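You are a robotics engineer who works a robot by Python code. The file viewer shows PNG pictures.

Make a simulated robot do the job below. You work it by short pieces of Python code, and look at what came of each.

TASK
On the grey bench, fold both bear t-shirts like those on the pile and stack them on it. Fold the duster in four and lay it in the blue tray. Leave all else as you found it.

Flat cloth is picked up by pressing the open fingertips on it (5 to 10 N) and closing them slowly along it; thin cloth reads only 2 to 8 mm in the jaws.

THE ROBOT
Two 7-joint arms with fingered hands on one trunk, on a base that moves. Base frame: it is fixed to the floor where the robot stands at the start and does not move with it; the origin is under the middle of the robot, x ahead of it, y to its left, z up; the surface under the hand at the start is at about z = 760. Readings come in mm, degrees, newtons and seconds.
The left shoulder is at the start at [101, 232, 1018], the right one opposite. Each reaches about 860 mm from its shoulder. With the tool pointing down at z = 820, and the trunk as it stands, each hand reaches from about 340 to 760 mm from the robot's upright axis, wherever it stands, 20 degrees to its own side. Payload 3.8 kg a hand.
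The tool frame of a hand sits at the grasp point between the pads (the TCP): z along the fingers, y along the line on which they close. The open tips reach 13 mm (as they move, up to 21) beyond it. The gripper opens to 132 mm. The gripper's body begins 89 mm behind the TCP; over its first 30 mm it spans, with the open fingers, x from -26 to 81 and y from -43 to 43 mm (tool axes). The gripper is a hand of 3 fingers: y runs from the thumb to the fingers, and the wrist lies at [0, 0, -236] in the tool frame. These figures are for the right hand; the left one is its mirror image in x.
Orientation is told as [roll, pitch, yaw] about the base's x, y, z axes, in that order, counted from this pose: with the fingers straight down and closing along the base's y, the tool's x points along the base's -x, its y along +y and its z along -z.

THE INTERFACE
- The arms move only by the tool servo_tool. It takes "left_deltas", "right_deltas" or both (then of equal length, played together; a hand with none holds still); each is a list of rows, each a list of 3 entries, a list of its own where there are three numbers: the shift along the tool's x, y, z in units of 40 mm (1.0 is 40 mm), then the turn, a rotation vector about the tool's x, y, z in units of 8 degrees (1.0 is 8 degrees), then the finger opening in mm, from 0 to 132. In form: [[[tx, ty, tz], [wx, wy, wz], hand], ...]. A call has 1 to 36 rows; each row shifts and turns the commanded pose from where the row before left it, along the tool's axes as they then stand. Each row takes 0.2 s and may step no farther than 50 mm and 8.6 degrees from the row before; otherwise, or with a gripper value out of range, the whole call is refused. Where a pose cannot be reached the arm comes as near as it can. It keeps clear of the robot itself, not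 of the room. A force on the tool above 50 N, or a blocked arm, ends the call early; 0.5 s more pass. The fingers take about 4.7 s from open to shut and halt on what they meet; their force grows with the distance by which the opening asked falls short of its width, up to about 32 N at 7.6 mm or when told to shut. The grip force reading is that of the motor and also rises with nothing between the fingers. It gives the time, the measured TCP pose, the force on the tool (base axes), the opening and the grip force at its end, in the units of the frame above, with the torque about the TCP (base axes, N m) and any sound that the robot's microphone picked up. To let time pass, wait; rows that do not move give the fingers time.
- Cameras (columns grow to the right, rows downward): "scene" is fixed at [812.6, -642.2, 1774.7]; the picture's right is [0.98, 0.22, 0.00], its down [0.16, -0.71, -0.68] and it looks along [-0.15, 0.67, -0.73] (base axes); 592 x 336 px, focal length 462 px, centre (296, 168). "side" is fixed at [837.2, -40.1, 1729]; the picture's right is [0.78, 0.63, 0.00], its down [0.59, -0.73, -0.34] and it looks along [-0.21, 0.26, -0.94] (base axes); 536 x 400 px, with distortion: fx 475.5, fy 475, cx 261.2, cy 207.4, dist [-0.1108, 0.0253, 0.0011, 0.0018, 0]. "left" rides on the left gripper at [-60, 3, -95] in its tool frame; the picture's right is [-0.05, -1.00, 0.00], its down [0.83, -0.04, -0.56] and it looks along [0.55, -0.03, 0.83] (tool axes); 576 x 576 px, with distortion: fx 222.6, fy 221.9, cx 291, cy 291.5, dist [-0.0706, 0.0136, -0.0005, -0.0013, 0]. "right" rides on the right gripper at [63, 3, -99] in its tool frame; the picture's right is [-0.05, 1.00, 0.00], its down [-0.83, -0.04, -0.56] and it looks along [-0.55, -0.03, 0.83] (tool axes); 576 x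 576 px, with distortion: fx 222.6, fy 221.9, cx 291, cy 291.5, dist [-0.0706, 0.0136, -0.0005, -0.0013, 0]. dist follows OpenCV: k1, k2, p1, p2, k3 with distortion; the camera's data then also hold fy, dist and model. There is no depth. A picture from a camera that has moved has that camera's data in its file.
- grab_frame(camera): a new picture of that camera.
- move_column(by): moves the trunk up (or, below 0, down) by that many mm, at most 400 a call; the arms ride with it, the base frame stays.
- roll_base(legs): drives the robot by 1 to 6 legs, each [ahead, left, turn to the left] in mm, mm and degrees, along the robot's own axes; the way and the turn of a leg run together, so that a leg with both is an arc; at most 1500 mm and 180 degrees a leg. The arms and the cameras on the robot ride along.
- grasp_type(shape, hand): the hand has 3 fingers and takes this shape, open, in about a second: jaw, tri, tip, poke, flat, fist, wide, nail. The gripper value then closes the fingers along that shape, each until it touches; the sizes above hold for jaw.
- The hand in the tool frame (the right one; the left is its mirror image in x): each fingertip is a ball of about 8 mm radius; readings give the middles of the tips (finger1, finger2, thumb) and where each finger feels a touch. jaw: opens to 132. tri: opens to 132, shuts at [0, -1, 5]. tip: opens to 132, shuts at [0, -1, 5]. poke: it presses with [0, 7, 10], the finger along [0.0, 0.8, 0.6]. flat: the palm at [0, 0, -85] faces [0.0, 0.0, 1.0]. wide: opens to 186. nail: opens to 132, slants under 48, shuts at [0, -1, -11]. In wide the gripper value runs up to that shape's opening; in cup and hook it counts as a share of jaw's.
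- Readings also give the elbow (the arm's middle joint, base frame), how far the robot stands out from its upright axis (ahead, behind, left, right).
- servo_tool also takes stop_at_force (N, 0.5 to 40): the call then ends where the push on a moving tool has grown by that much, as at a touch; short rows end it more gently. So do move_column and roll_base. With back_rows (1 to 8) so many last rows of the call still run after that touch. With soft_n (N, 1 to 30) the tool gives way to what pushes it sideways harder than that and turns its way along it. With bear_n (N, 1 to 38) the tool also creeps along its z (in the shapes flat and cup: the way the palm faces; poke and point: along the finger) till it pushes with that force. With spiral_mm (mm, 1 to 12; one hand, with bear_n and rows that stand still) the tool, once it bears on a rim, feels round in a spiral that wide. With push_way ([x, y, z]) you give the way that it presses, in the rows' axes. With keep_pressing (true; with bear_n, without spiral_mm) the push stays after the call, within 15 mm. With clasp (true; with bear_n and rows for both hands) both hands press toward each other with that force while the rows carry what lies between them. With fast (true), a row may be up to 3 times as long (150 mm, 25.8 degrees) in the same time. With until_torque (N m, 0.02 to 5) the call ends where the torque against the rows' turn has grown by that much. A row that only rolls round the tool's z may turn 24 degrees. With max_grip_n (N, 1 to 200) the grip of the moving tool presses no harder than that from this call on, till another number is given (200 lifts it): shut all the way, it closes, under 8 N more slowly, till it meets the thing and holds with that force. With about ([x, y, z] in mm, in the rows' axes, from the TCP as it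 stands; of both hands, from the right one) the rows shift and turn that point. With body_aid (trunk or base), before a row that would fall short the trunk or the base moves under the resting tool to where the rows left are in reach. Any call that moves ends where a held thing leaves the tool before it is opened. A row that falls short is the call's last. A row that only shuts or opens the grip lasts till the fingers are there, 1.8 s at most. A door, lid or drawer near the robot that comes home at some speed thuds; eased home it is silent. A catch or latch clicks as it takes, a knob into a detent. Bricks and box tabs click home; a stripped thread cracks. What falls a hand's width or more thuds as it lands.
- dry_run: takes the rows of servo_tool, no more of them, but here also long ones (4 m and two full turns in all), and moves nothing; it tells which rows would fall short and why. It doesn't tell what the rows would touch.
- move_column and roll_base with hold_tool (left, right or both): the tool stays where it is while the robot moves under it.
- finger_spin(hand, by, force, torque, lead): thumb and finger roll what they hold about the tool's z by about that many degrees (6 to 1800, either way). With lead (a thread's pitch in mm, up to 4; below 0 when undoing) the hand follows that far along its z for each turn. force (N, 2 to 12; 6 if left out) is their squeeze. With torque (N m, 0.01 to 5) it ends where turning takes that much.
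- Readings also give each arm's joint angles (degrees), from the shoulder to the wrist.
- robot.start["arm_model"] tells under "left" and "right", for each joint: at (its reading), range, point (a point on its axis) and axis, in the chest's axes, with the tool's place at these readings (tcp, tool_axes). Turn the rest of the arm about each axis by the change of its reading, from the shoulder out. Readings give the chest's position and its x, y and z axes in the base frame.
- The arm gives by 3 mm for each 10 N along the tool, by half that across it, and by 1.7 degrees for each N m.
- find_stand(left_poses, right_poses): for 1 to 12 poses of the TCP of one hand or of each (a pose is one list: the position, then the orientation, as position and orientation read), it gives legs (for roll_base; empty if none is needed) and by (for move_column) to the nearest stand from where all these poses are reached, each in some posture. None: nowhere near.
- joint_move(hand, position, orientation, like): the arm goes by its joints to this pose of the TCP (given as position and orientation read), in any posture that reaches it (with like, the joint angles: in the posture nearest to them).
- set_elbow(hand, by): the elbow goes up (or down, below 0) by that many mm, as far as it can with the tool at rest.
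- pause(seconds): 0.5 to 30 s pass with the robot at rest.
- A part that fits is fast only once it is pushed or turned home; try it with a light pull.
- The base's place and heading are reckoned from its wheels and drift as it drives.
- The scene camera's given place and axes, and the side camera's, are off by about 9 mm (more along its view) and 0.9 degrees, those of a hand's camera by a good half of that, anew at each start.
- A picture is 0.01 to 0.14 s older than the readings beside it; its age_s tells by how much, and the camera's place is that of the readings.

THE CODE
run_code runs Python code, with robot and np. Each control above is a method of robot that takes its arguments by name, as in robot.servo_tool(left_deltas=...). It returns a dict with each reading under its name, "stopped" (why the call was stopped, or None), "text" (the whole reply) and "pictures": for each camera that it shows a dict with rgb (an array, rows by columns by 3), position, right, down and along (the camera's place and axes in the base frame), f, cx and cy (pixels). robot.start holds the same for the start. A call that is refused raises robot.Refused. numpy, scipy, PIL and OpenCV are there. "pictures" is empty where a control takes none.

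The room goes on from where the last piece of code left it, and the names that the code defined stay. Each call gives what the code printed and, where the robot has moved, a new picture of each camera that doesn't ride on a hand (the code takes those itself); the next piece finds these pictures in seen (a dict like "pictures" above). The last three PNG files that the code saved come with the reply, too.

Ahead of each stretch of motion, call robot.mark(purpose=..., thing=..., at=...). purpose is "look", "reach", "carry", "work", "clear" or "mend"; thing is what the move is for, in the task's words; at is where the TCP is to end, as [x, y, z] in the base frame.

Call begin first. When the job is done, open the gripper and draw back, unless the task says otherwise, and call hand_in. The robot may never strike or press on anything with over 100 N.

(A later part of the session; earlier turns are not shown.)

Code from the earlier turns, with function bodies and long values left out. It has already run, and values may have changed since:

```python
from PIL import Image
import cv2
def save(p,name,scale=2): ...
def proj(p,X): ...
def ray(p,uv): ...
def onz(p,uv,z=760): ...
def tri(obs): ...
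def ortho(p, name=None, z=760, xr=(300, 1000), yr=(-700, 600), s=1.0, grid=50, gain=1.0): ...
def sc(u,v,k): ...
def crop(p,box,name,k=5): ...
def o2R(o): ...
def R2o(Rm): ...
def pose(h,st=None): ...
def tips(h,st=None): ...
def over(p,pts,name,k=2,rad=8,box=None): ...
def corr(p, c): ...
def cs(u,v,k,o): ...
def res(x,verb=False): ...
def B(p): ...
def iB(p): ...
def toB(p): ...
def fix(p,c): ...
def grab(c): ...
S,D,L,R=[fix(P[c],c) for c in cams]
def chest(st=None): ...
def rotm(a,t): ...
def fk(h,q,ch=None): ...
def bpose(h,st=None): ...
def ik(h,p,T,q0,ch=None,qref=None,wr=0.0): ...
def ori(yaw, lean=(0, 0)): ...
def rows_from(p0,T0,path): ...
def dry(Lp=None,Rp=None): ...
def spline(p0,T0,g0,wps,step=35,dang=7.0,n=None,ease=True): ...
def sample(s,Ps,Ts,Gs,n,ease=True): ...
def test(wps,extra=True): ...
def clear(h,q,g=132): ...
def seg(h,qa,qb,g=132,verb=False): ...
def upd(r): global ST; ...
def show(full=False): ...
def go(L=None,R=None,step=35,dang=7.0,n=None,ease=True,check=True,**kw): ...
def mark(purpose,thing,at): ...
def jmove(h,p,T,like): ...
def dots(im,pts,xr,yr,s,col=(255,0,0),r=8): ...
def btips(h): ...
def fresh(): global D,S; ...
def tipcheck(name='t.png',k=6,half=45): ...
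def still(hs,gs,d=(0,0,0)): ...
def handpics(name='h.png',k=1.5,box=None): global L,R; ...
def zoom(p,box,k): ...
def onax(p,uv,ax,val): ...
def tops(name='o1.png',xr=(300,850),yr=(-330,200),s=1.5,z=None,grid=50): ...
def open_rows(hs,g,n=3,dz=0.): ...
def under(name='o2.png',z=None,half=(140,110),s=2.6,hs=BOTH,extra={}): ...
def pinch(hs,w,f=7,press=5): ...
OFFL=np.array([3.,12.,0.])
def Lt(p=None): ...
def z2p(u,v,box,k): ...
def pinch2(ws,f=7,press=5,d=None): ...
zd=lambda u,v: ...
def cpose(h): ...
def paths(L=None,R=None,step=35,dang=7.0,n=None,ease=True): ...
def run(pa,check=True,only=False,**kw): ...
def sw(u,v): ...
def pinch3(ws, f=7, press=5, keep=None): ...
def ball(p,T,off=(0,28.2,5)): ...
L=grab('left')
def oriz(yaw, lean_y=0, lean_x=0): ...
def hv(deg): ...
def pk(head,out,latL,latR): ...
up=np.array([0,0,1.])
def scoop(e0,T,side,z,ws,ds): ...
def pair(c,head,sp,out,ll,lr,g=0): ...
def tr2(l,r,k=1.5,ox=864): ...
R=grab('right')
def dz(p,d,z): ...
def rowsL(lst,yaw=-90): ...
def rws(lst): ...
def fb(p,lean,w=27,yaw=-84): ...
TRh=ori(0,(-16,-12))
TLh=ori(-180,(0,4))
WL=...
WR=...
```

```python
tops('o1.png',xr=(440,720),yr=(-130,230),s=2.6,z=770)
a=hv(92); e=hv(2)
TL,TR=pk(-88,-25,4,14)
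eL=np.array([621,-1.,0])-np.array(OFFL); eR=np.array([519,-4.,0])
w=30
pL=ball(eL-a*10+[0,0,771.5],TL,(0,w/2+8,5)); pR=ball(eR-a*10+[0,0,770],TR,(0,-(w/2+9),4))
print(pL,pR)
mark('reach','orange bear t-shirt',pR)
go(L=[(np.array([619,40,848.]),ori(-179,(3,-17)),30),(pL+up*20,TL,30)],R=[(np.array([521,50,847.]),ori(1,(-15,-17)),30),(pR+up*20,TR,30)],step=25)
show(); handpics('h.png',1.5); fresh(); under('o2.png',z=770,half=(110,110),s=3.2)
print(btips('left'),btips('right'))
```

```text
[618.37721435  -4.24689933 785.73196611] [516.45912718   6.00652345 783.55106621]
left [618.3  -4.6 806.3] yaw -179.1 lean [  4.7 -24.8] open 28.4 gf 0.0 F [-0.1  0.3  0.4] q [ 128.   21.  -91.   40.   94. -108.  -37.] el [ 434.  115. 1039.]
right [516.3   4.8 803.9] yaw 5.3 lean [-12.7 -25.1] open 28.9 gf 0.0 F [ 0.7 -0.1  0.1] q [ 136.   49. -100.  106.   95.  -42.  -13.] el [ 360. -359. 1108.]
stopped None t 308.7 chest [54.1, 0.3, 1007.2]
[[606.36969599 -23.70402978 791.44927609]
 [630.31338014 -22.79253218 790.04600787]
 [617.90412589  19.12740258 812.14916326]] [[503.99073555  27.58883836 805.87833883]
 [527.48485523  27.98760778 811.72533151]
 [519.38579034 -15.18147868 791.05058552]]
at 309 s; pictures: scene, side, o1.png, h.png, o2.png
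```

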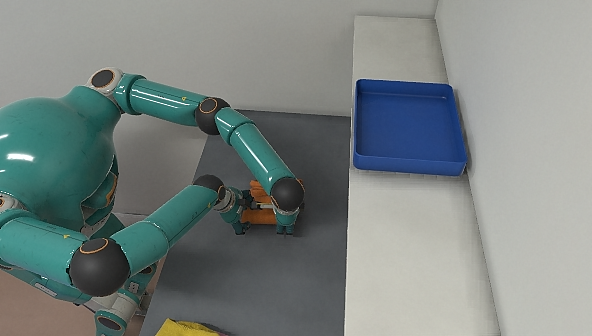

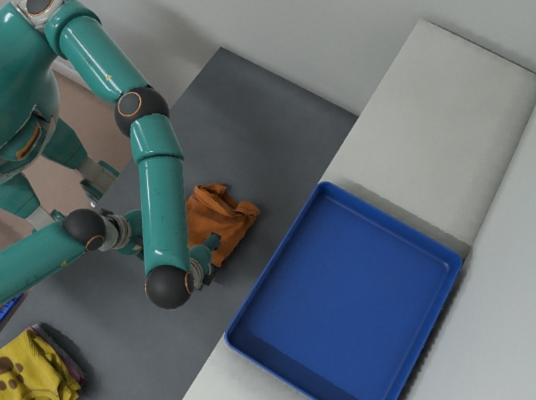

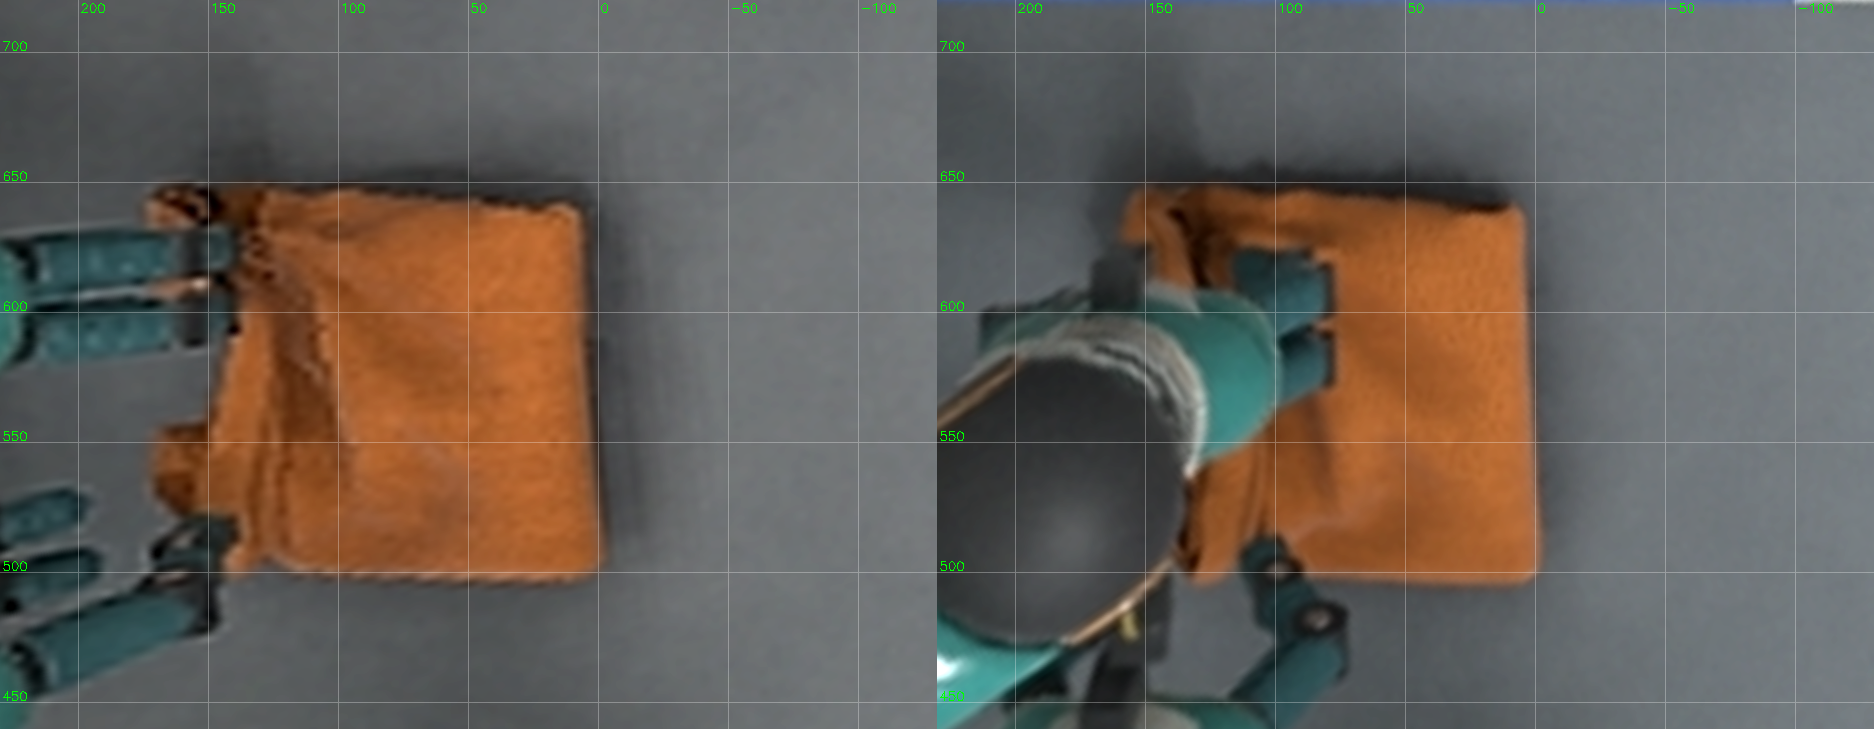

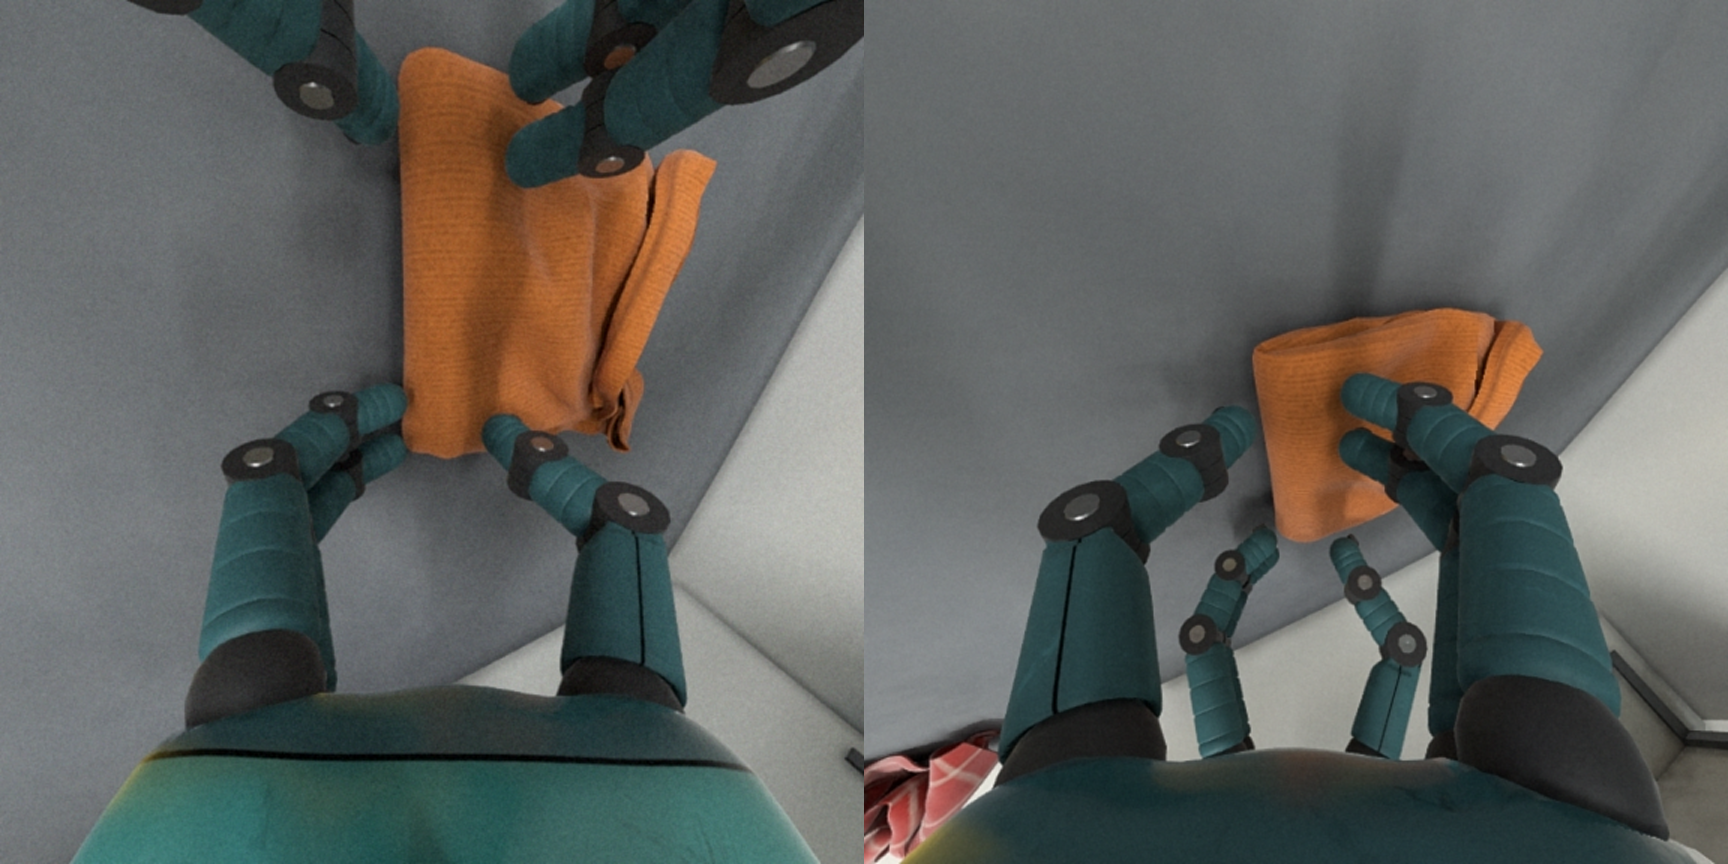

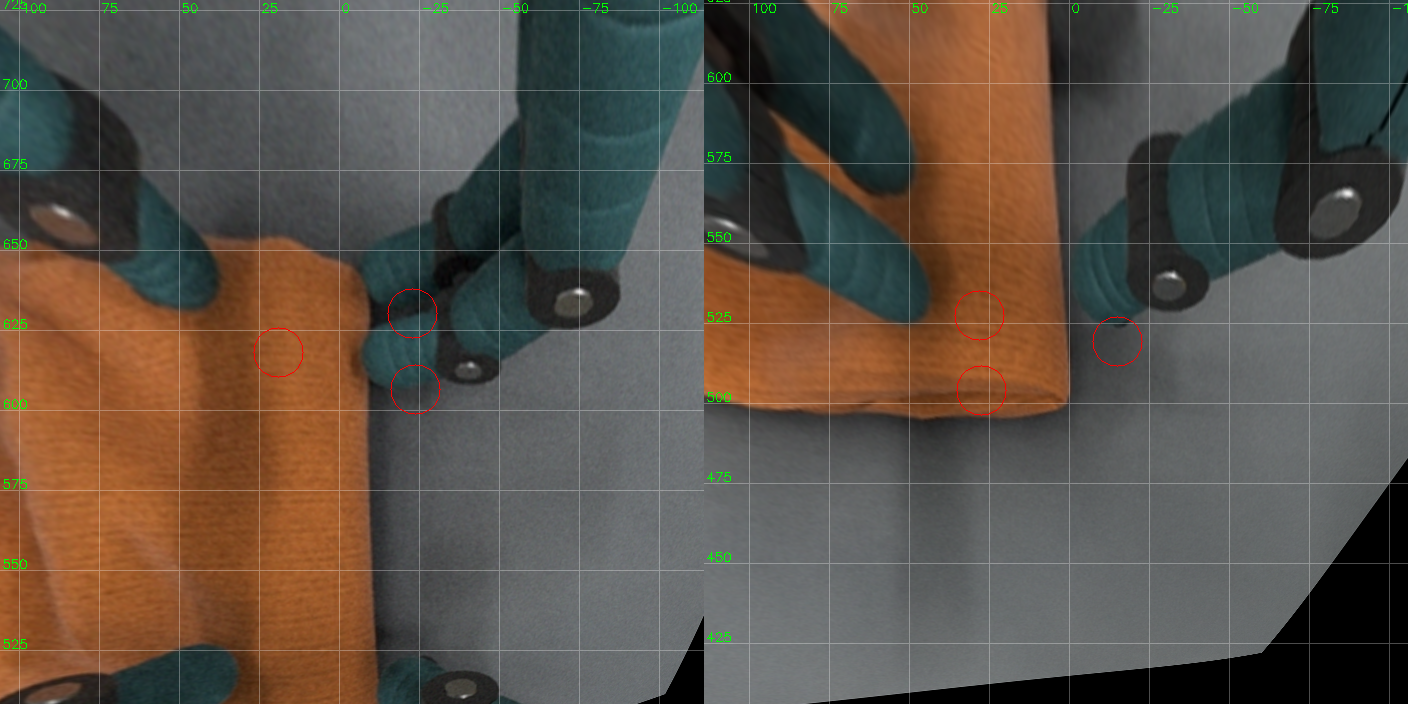

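```python
eL=np.array([620,-9.,0]); eR=np.array([521,1.,0])
ws=[30,30,30,30,30,27,23,19,15,12,0,0]; ds=[-11,-10,-8,-4,0,3,7,10,12,14,17,17]
zs=[14,7,1,0,0,0,0,0,0,0,0,0]
PL=[(p+up*dz,T,g) for (p,T,g),dz in zip(scoop(eL,TL,'f',771,ws,ds),zs)]
PR=[(p+up*dz,T,g) for (p,T,g),dz in zip(scoop(eR,TR,'t',768.5,ws,ds),zs)]
run({'left':PL,'right':PR})
show(); handpics('h.png',1.5); fresh(); print(btips('left'),btips('right'))
```

```text
left [618.8  14.1 780.8] yaw -179.1 lean [  4.6 -24.6] open 11.8 gf 32.0 F [-0.6 -0.5  2.4] q [ 125.   25.  -90.   46.   92. -105.  -34.] el [ 442.  139. 1028.]
right [518.4  27.  777.6] yaw 5.3 lean [-12.6 -25.1] open 11.0 gf 22.9 F [ 0.6 -0.9  3. ] q [ 134.   44. -102.  104.   92.  -40.  -10.] el [ 372. -335. 1095.]
stopped None t 311.9 chest [53.9, -0.1, 1007.0]
[[605.85770268   5.36870466 775.07274886]
 [630.36173284   7.70632954 772.55123825]
 [618.27524718  22.73864672 782.51047038]] [[506.81890564  36.8824411  776.85937697]
 [529.87265841  38.08294566 782.02979979]
 [519.33655196  18.50392971 771.79688254]]
at 312 s; pictures: scene, side, h.png
```

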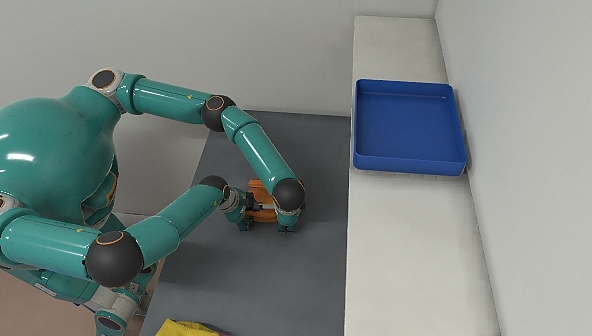

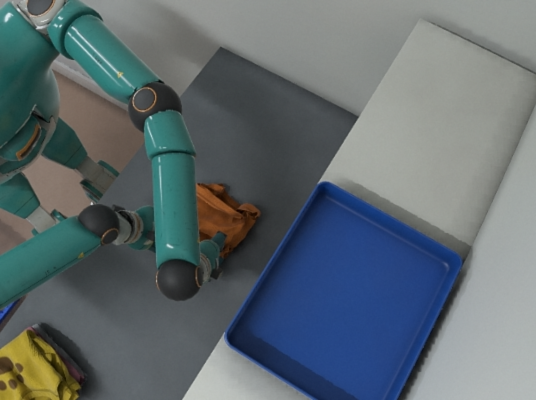

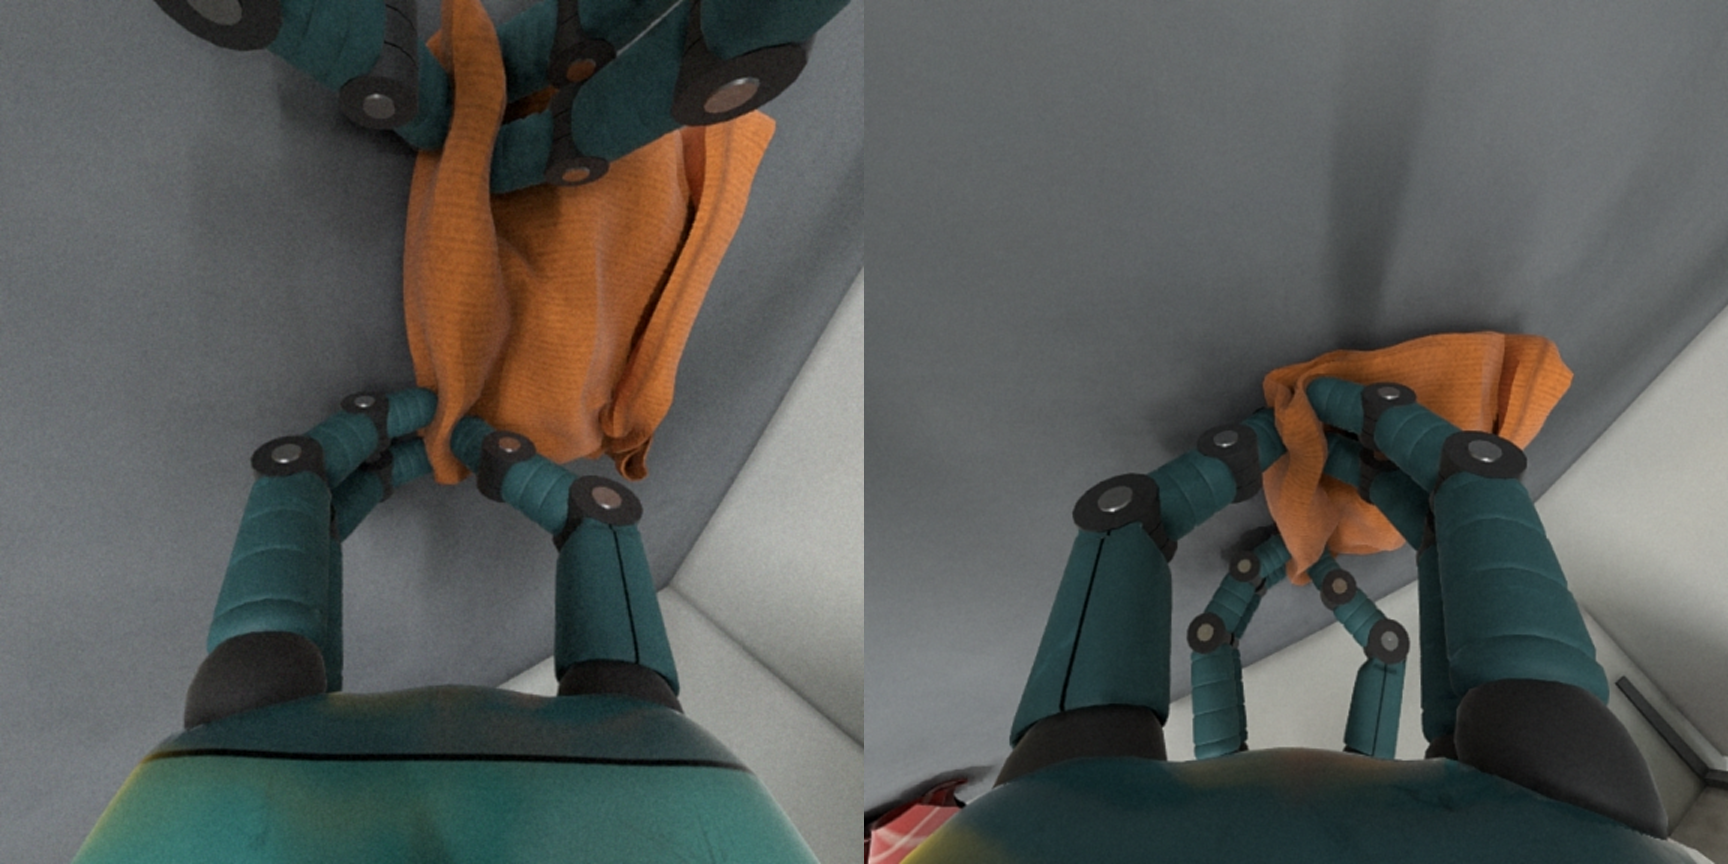

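```python
mark('carry','orange bear t-shirt',(390,-373,850))
W=[pair((570,34,835),-89,104,-20,5,13),pair((569,45,915),-86,104,-8,6,12),pair((562,5,975),-74,104,6,8,10),pair((545,-150,1012),-46,104,20,14,6),pair((528,-300,1020),-20,104,27,22,2),pair((522,-382,1012),-9,104,29,26,0)]
go(L=[w_[0] for w_ in W],R=[w_[1] for w_ in W],step=26,dang=5)
show(); handpics('h.png',1.5); fresh()
```

```text
left [ 529.7 -343.1 1010.9] yaw -91.7 lean [-23.2  29. ] open 9.8 gf 31.9 F [-0.1 -1.8 -0.6] q [150.  14. -81.  58.  93. -64.  79.] el [ 378.   61. 1151.]
right [ 515.  -434.2 1011.8] yaw 80.6 lean [-28.2   4.3] open 6.2 gf 17.2 F [1.  1.4 0.4] q [ 143.  100.  -85.  105.   95.  -84. -141.] el [ 148. -540. 1123.]
stopped None t 318.3 chest [54.3, 0.2, 1006.9]
at 319 s; pictures: scene, side, h.png
```

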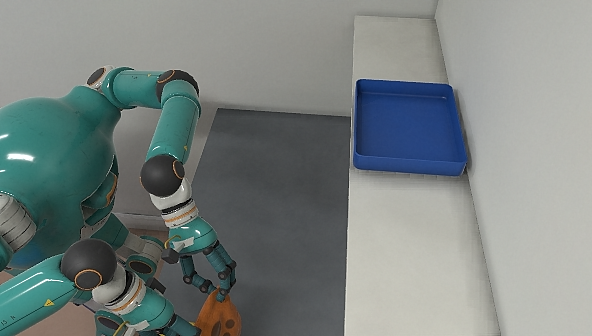

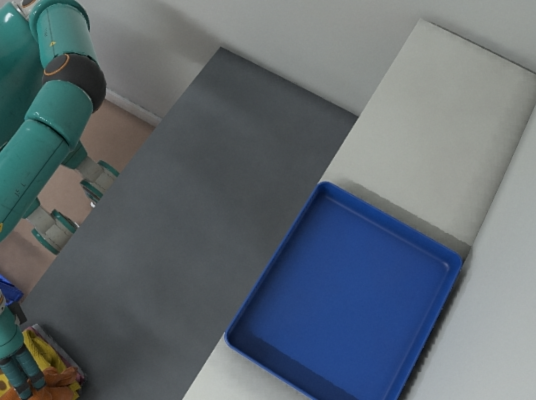

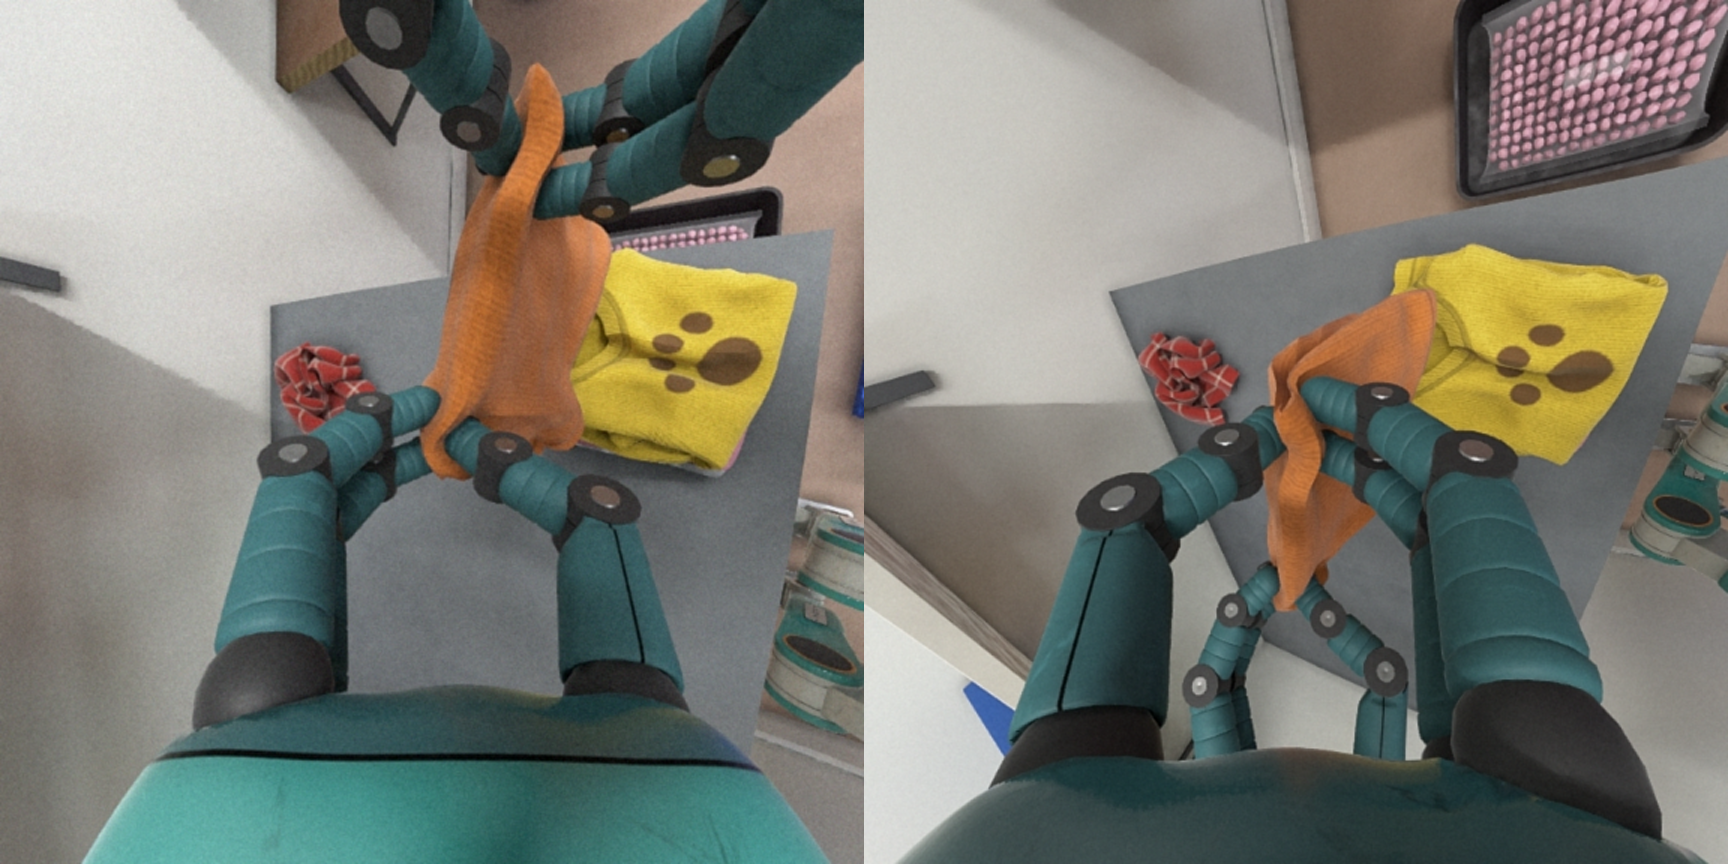

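```python
LT=Lt()
print(tr2((608,240),(1430,292)))
for z in (860,880,900): print(z,'R hem',onz(R,((1428-864)/1.5,290/1.5),z).round(),'L hemR',onz(LT,(607/1.5,237/1.5),z).round(),'L hemL',onz(LT,(578/1.5,435/1.5),z).round())
print(tr2((697,323),(1546,334)),tr2((730,361),(1581,371)))
Image.fromarray(np.hstack([cv2.resize(np.asarray(S['rgb']).astype(np.uint8)[256:336,160:280],None,fx=8,fy=8,interpolation=cv2.INTER_CUBIC),cv2.resize(np.asarray(D['rgb']).astype(np.uint8)[320:400,0:110],None,fx=8,fy=8,interpolation=cv2.INTER_CUBIC)])).save('sd.png')
Image.fromarray(np.hstack([zoom(L,(260,20,460,340),2.8),zoom(R,(230,140,430,460),2.8)])).save('z.png')
```

```text
(array([ 485., -456.,  890.]), [array([-8. , -1.5]), array([9.2, 1.8])])
860 R hem [ 499. -454.  860.] L hemR [ 478. -469.  860.] L hemL [ 494. -326.  860.]
880 R hem [ 495. -457.  880.] L hemR [ 478. -460.  880.] L hemL [ 493. -327.  880.]
900 R hem [ 491. -460.  900.] L hemR [ 478. -450.  900.] L hemL [ 492. -328.  900.]
(array([ 421., -412.,  827.]), [array([-6.9, -0.7]), array([7.3, 1.6])]) (array([ 397., -384.,  820.]), [array([-6.2, -0.7]), array([6.2, 1.6])])
at 319 s; pictures: sd.png, z.png
```

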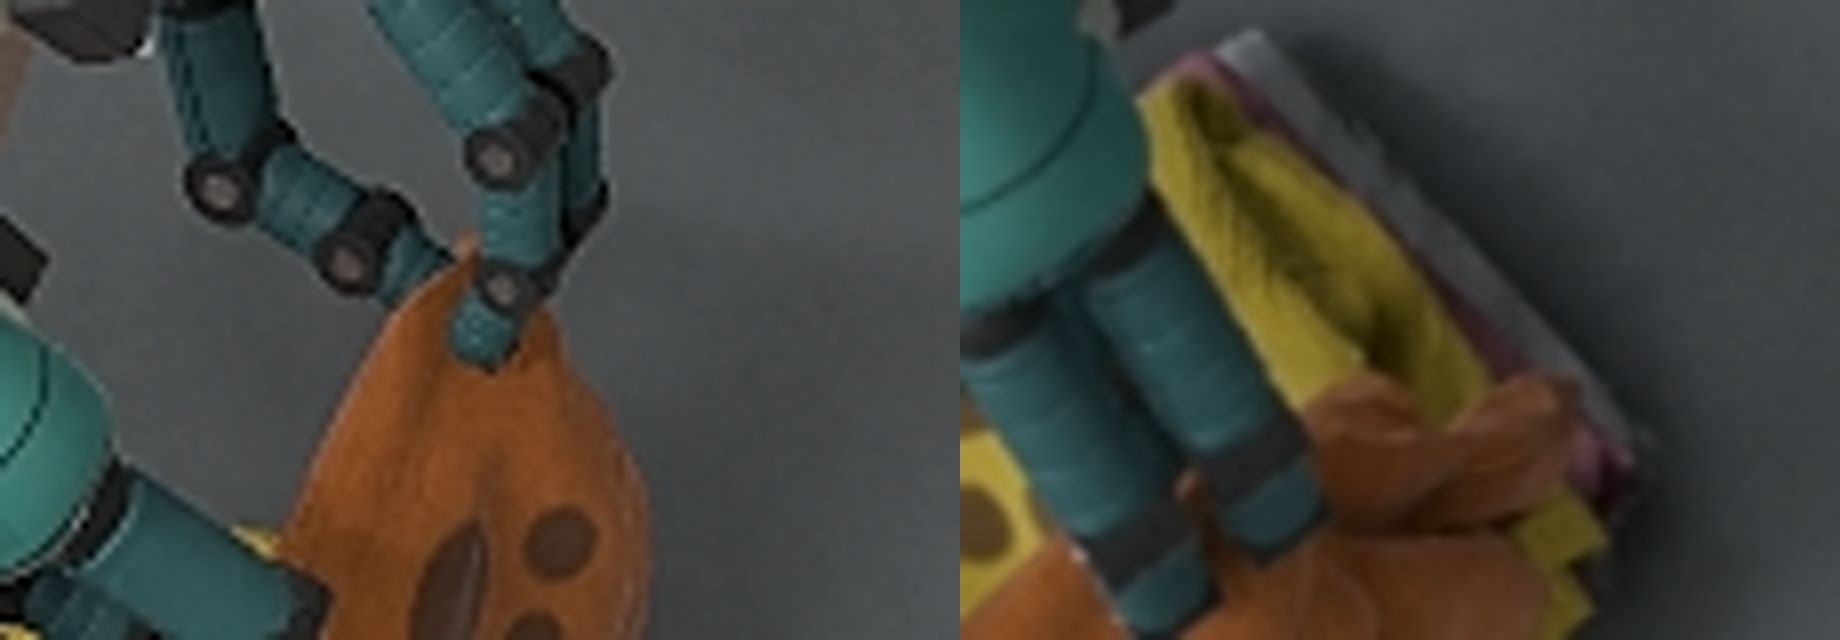

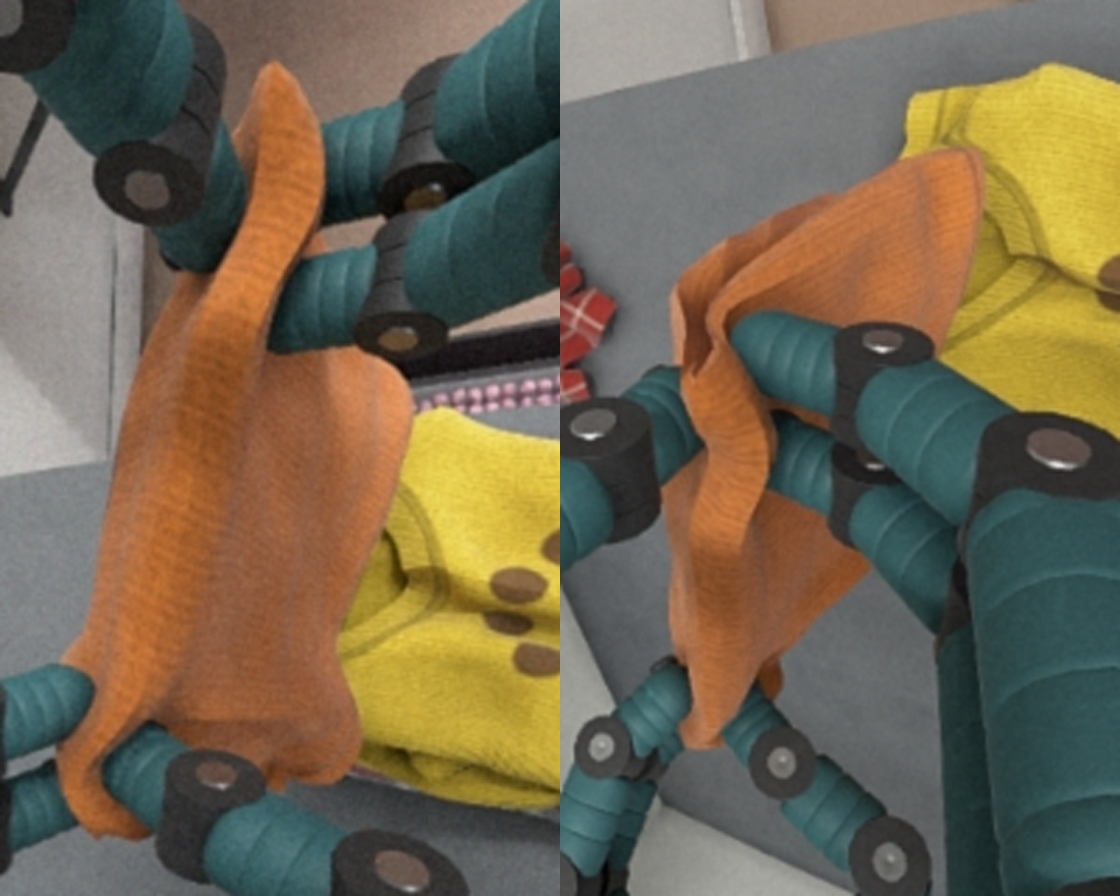

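```python
W=[pair((542,-391,990),-8,104,31,28,0),pair((540,-391,961),-8,104,31,27,0),pair((515,-388,952),-8,104,31,25,0),pair((485,-384,946),-8,104,32,23,1),pair((450,-380,928),-8,104,33,20,2),pair((416,-376,895),-8,104,35,18,4),pair((394,-374,848),-8,104,38,15,5)]
go(L=[w_[0] for w_ in W],R=[w_[1] for w_ in W],step=16,dang=5)
show(); handpics('h.png',1.5); fresh(); print(btips('left'),btips('right'))
tops('o1.png',xr=(320,620),yr=(-500,-200),s=2.6,z=835)
```

```text
left [ 398.7 -334.8  848.3] yaw -91.7 lean [-34.8  18.5] open 9.8 gf 32.4 F [ 0.2 -0.4  0.6] q [154.   3. -97.  85.  75. -66. 123.] el [ 340.    6. 1142.]
right [ 387.7 -426.2  847.9] yaw 80.4 lean [-38.4   0.3] open 4.4 gf 14.6 F [ 0.8 -0.2  0.2] q [ 145.  136. -114.  144.   71.  -57. -135.] el [ -31. -549. 1037.]
stopped None t 324.0 chest [54.2, 0.0, 1007.0]
[[ 407.14148727 -347.75530019  854.31957009]
 [ 410.69551181 -324.92754233  847.14166087]
 [ 393.8143046  -334.72648991  843.94236888]] [[ 382.43333881 -437.01200923  838.94591321]
 [ 384.30452699 -412.59278128  838.84610821]
 [ 396.64931091 -427.32158082  851.80638499]]
at 324 s; pictures: scene, side, h.png, o1.png
```

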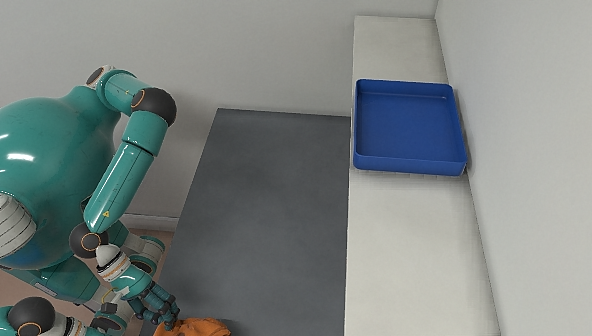

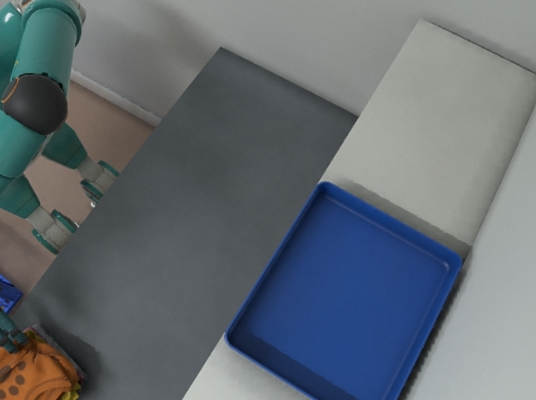

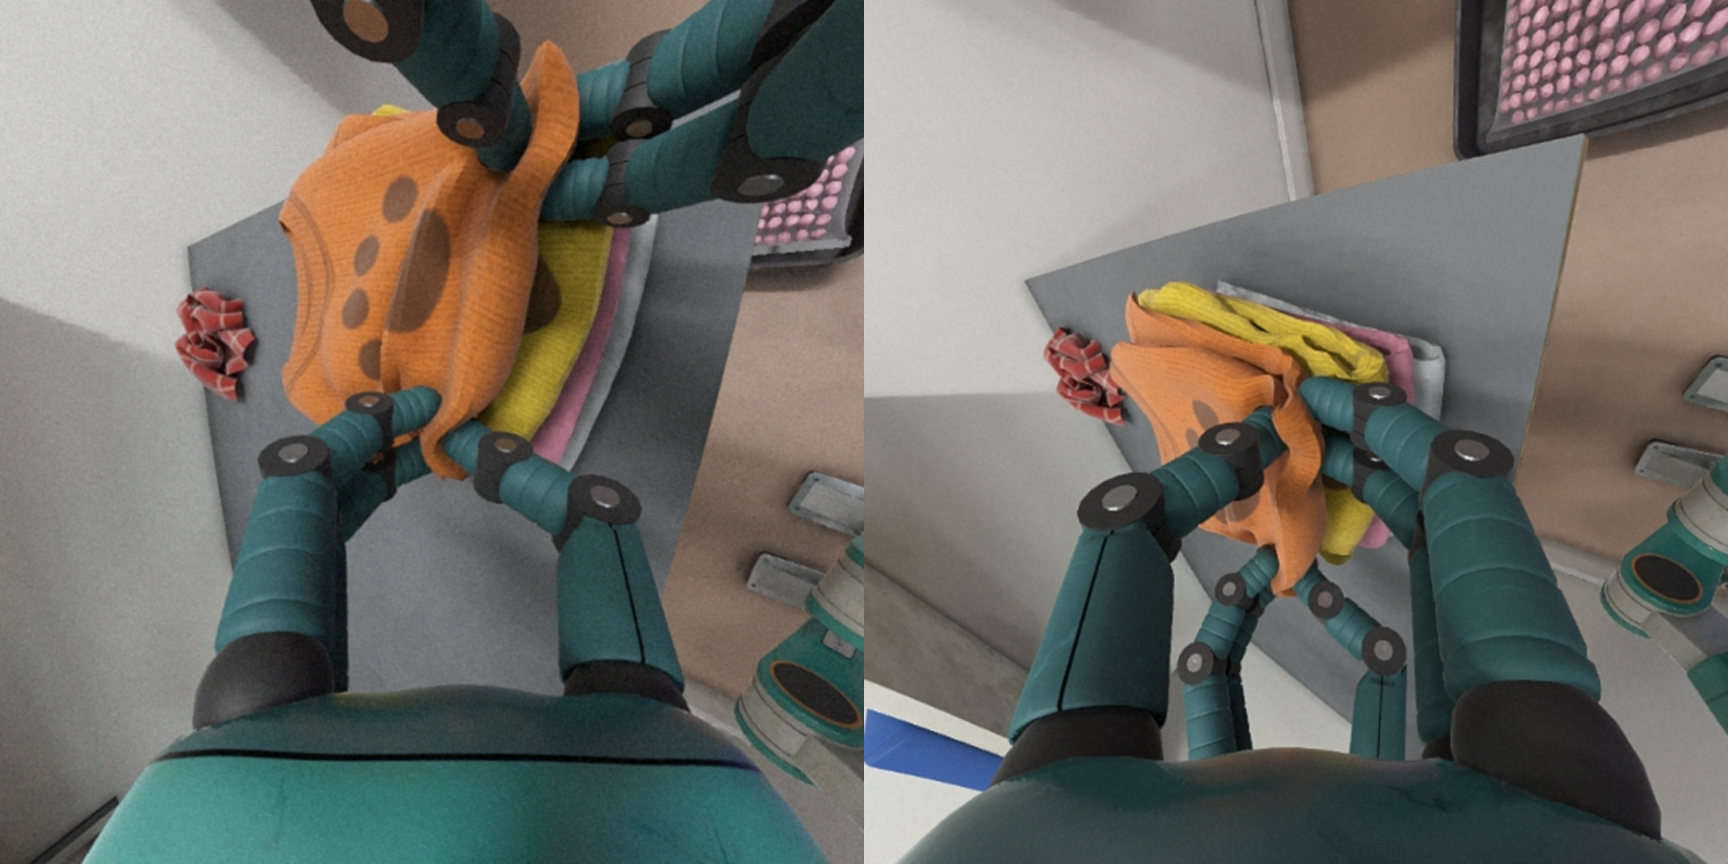

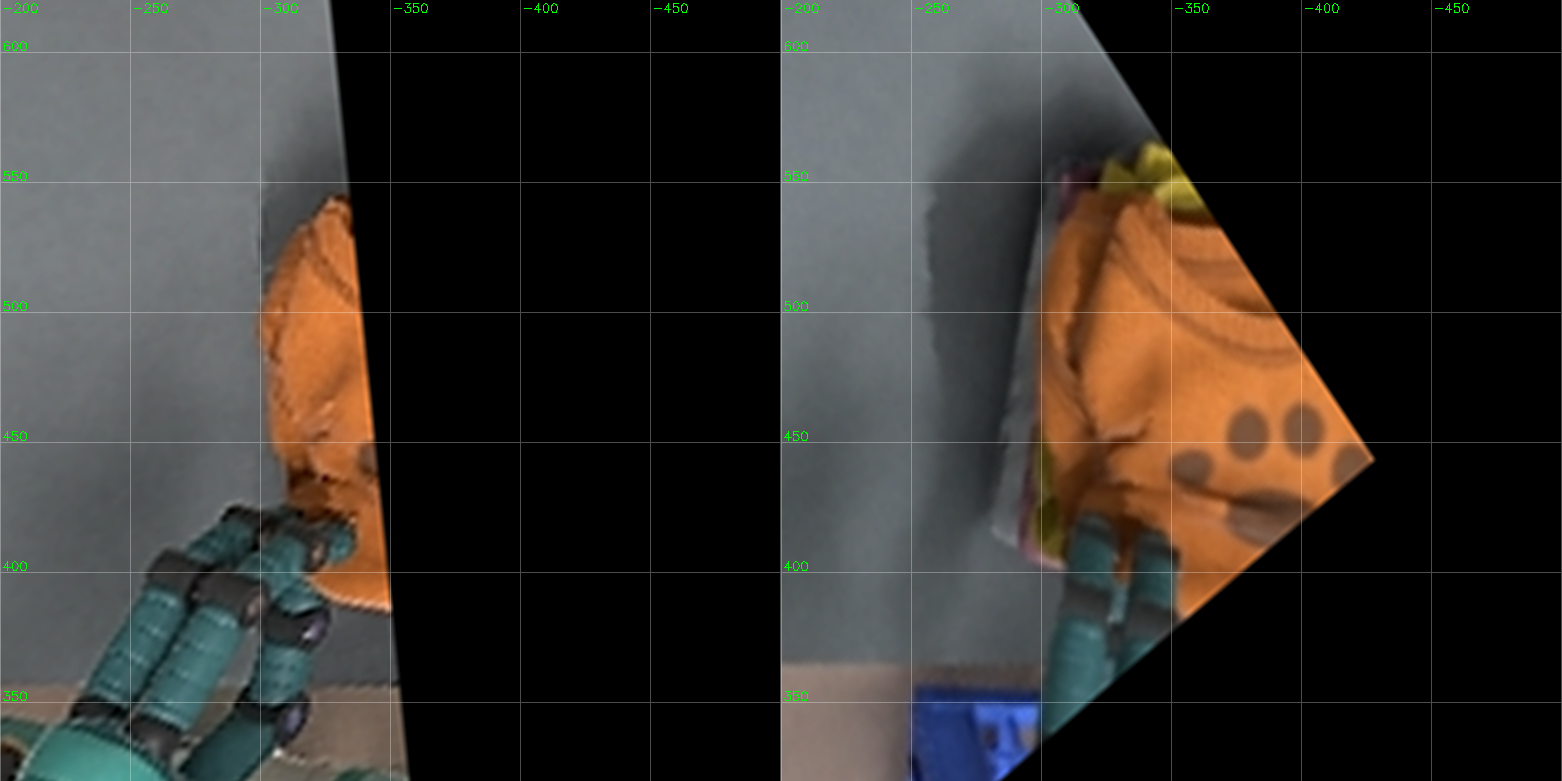

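```python
mark('clear','orange bear t-shirt',(362,-422,920))
dzz=22
W=[pair((393,-374,821+dzz),-8,104,38,15,5,0),pair((393,-374,822+dzz),-8,104,38,15,5,16),pair((391,-373,823+dzz),-8,104,37,15,5,22),pair((386,-372,824+dzz),-8,104,35,15,5,26),pair((378,-371,824+dzz),-8,104,32,15,5,26),pair((369,-370,825+dzz),-8,104,29,15,5,26),pair((361,-368,831+dzz),-8,104,26,15,5,26),pair((356,-367,846+dzz),-8,107,23,16,5,26),pair((360,-365,872+dzz),-8,113,20,18,5,26),pair((372,-360,900+dzz),-8,125,17,20,5,26)]
run({'left':[w_[0] for w_ in W],'right':[w_[1] for w_ in W]})
show(); handpics('h.png',1.5); fresh()
tops('o1.png',xr=(320,620),yr=(-500,-200),s=2.6,z=845)
Image.fromarray(np.hstack([zoom(L,(130,50,380,300),3.6),zoom(R,(110,140,360,390),3.6)])).save('z.png')
```

```text
left [ 376.6 -309.2  921. ] yaw -95.2 lean [-13.6  22.2] open 25.9 gf 0.0 F [-0.2  0.   0.3] q [149.  16. -82.  87.  94. -67. 104.] el [ 383.   71. 1154.]
right [ 362.6 -422.1  921.8] yaw 81.3 lean [-17.5  -2.6] open 26.8 gf 0.1 F [ 0.9 -0.4  0.5] q [ 152.  123.  -98.  130.  103.  -86. -141.] el [  31. -560. 1072.]
stopped None t 326.8 chest [53.8, -0.2, 1009.1]
at 327 s; pictures: scene, side, h.png, o1.png, z.png
```

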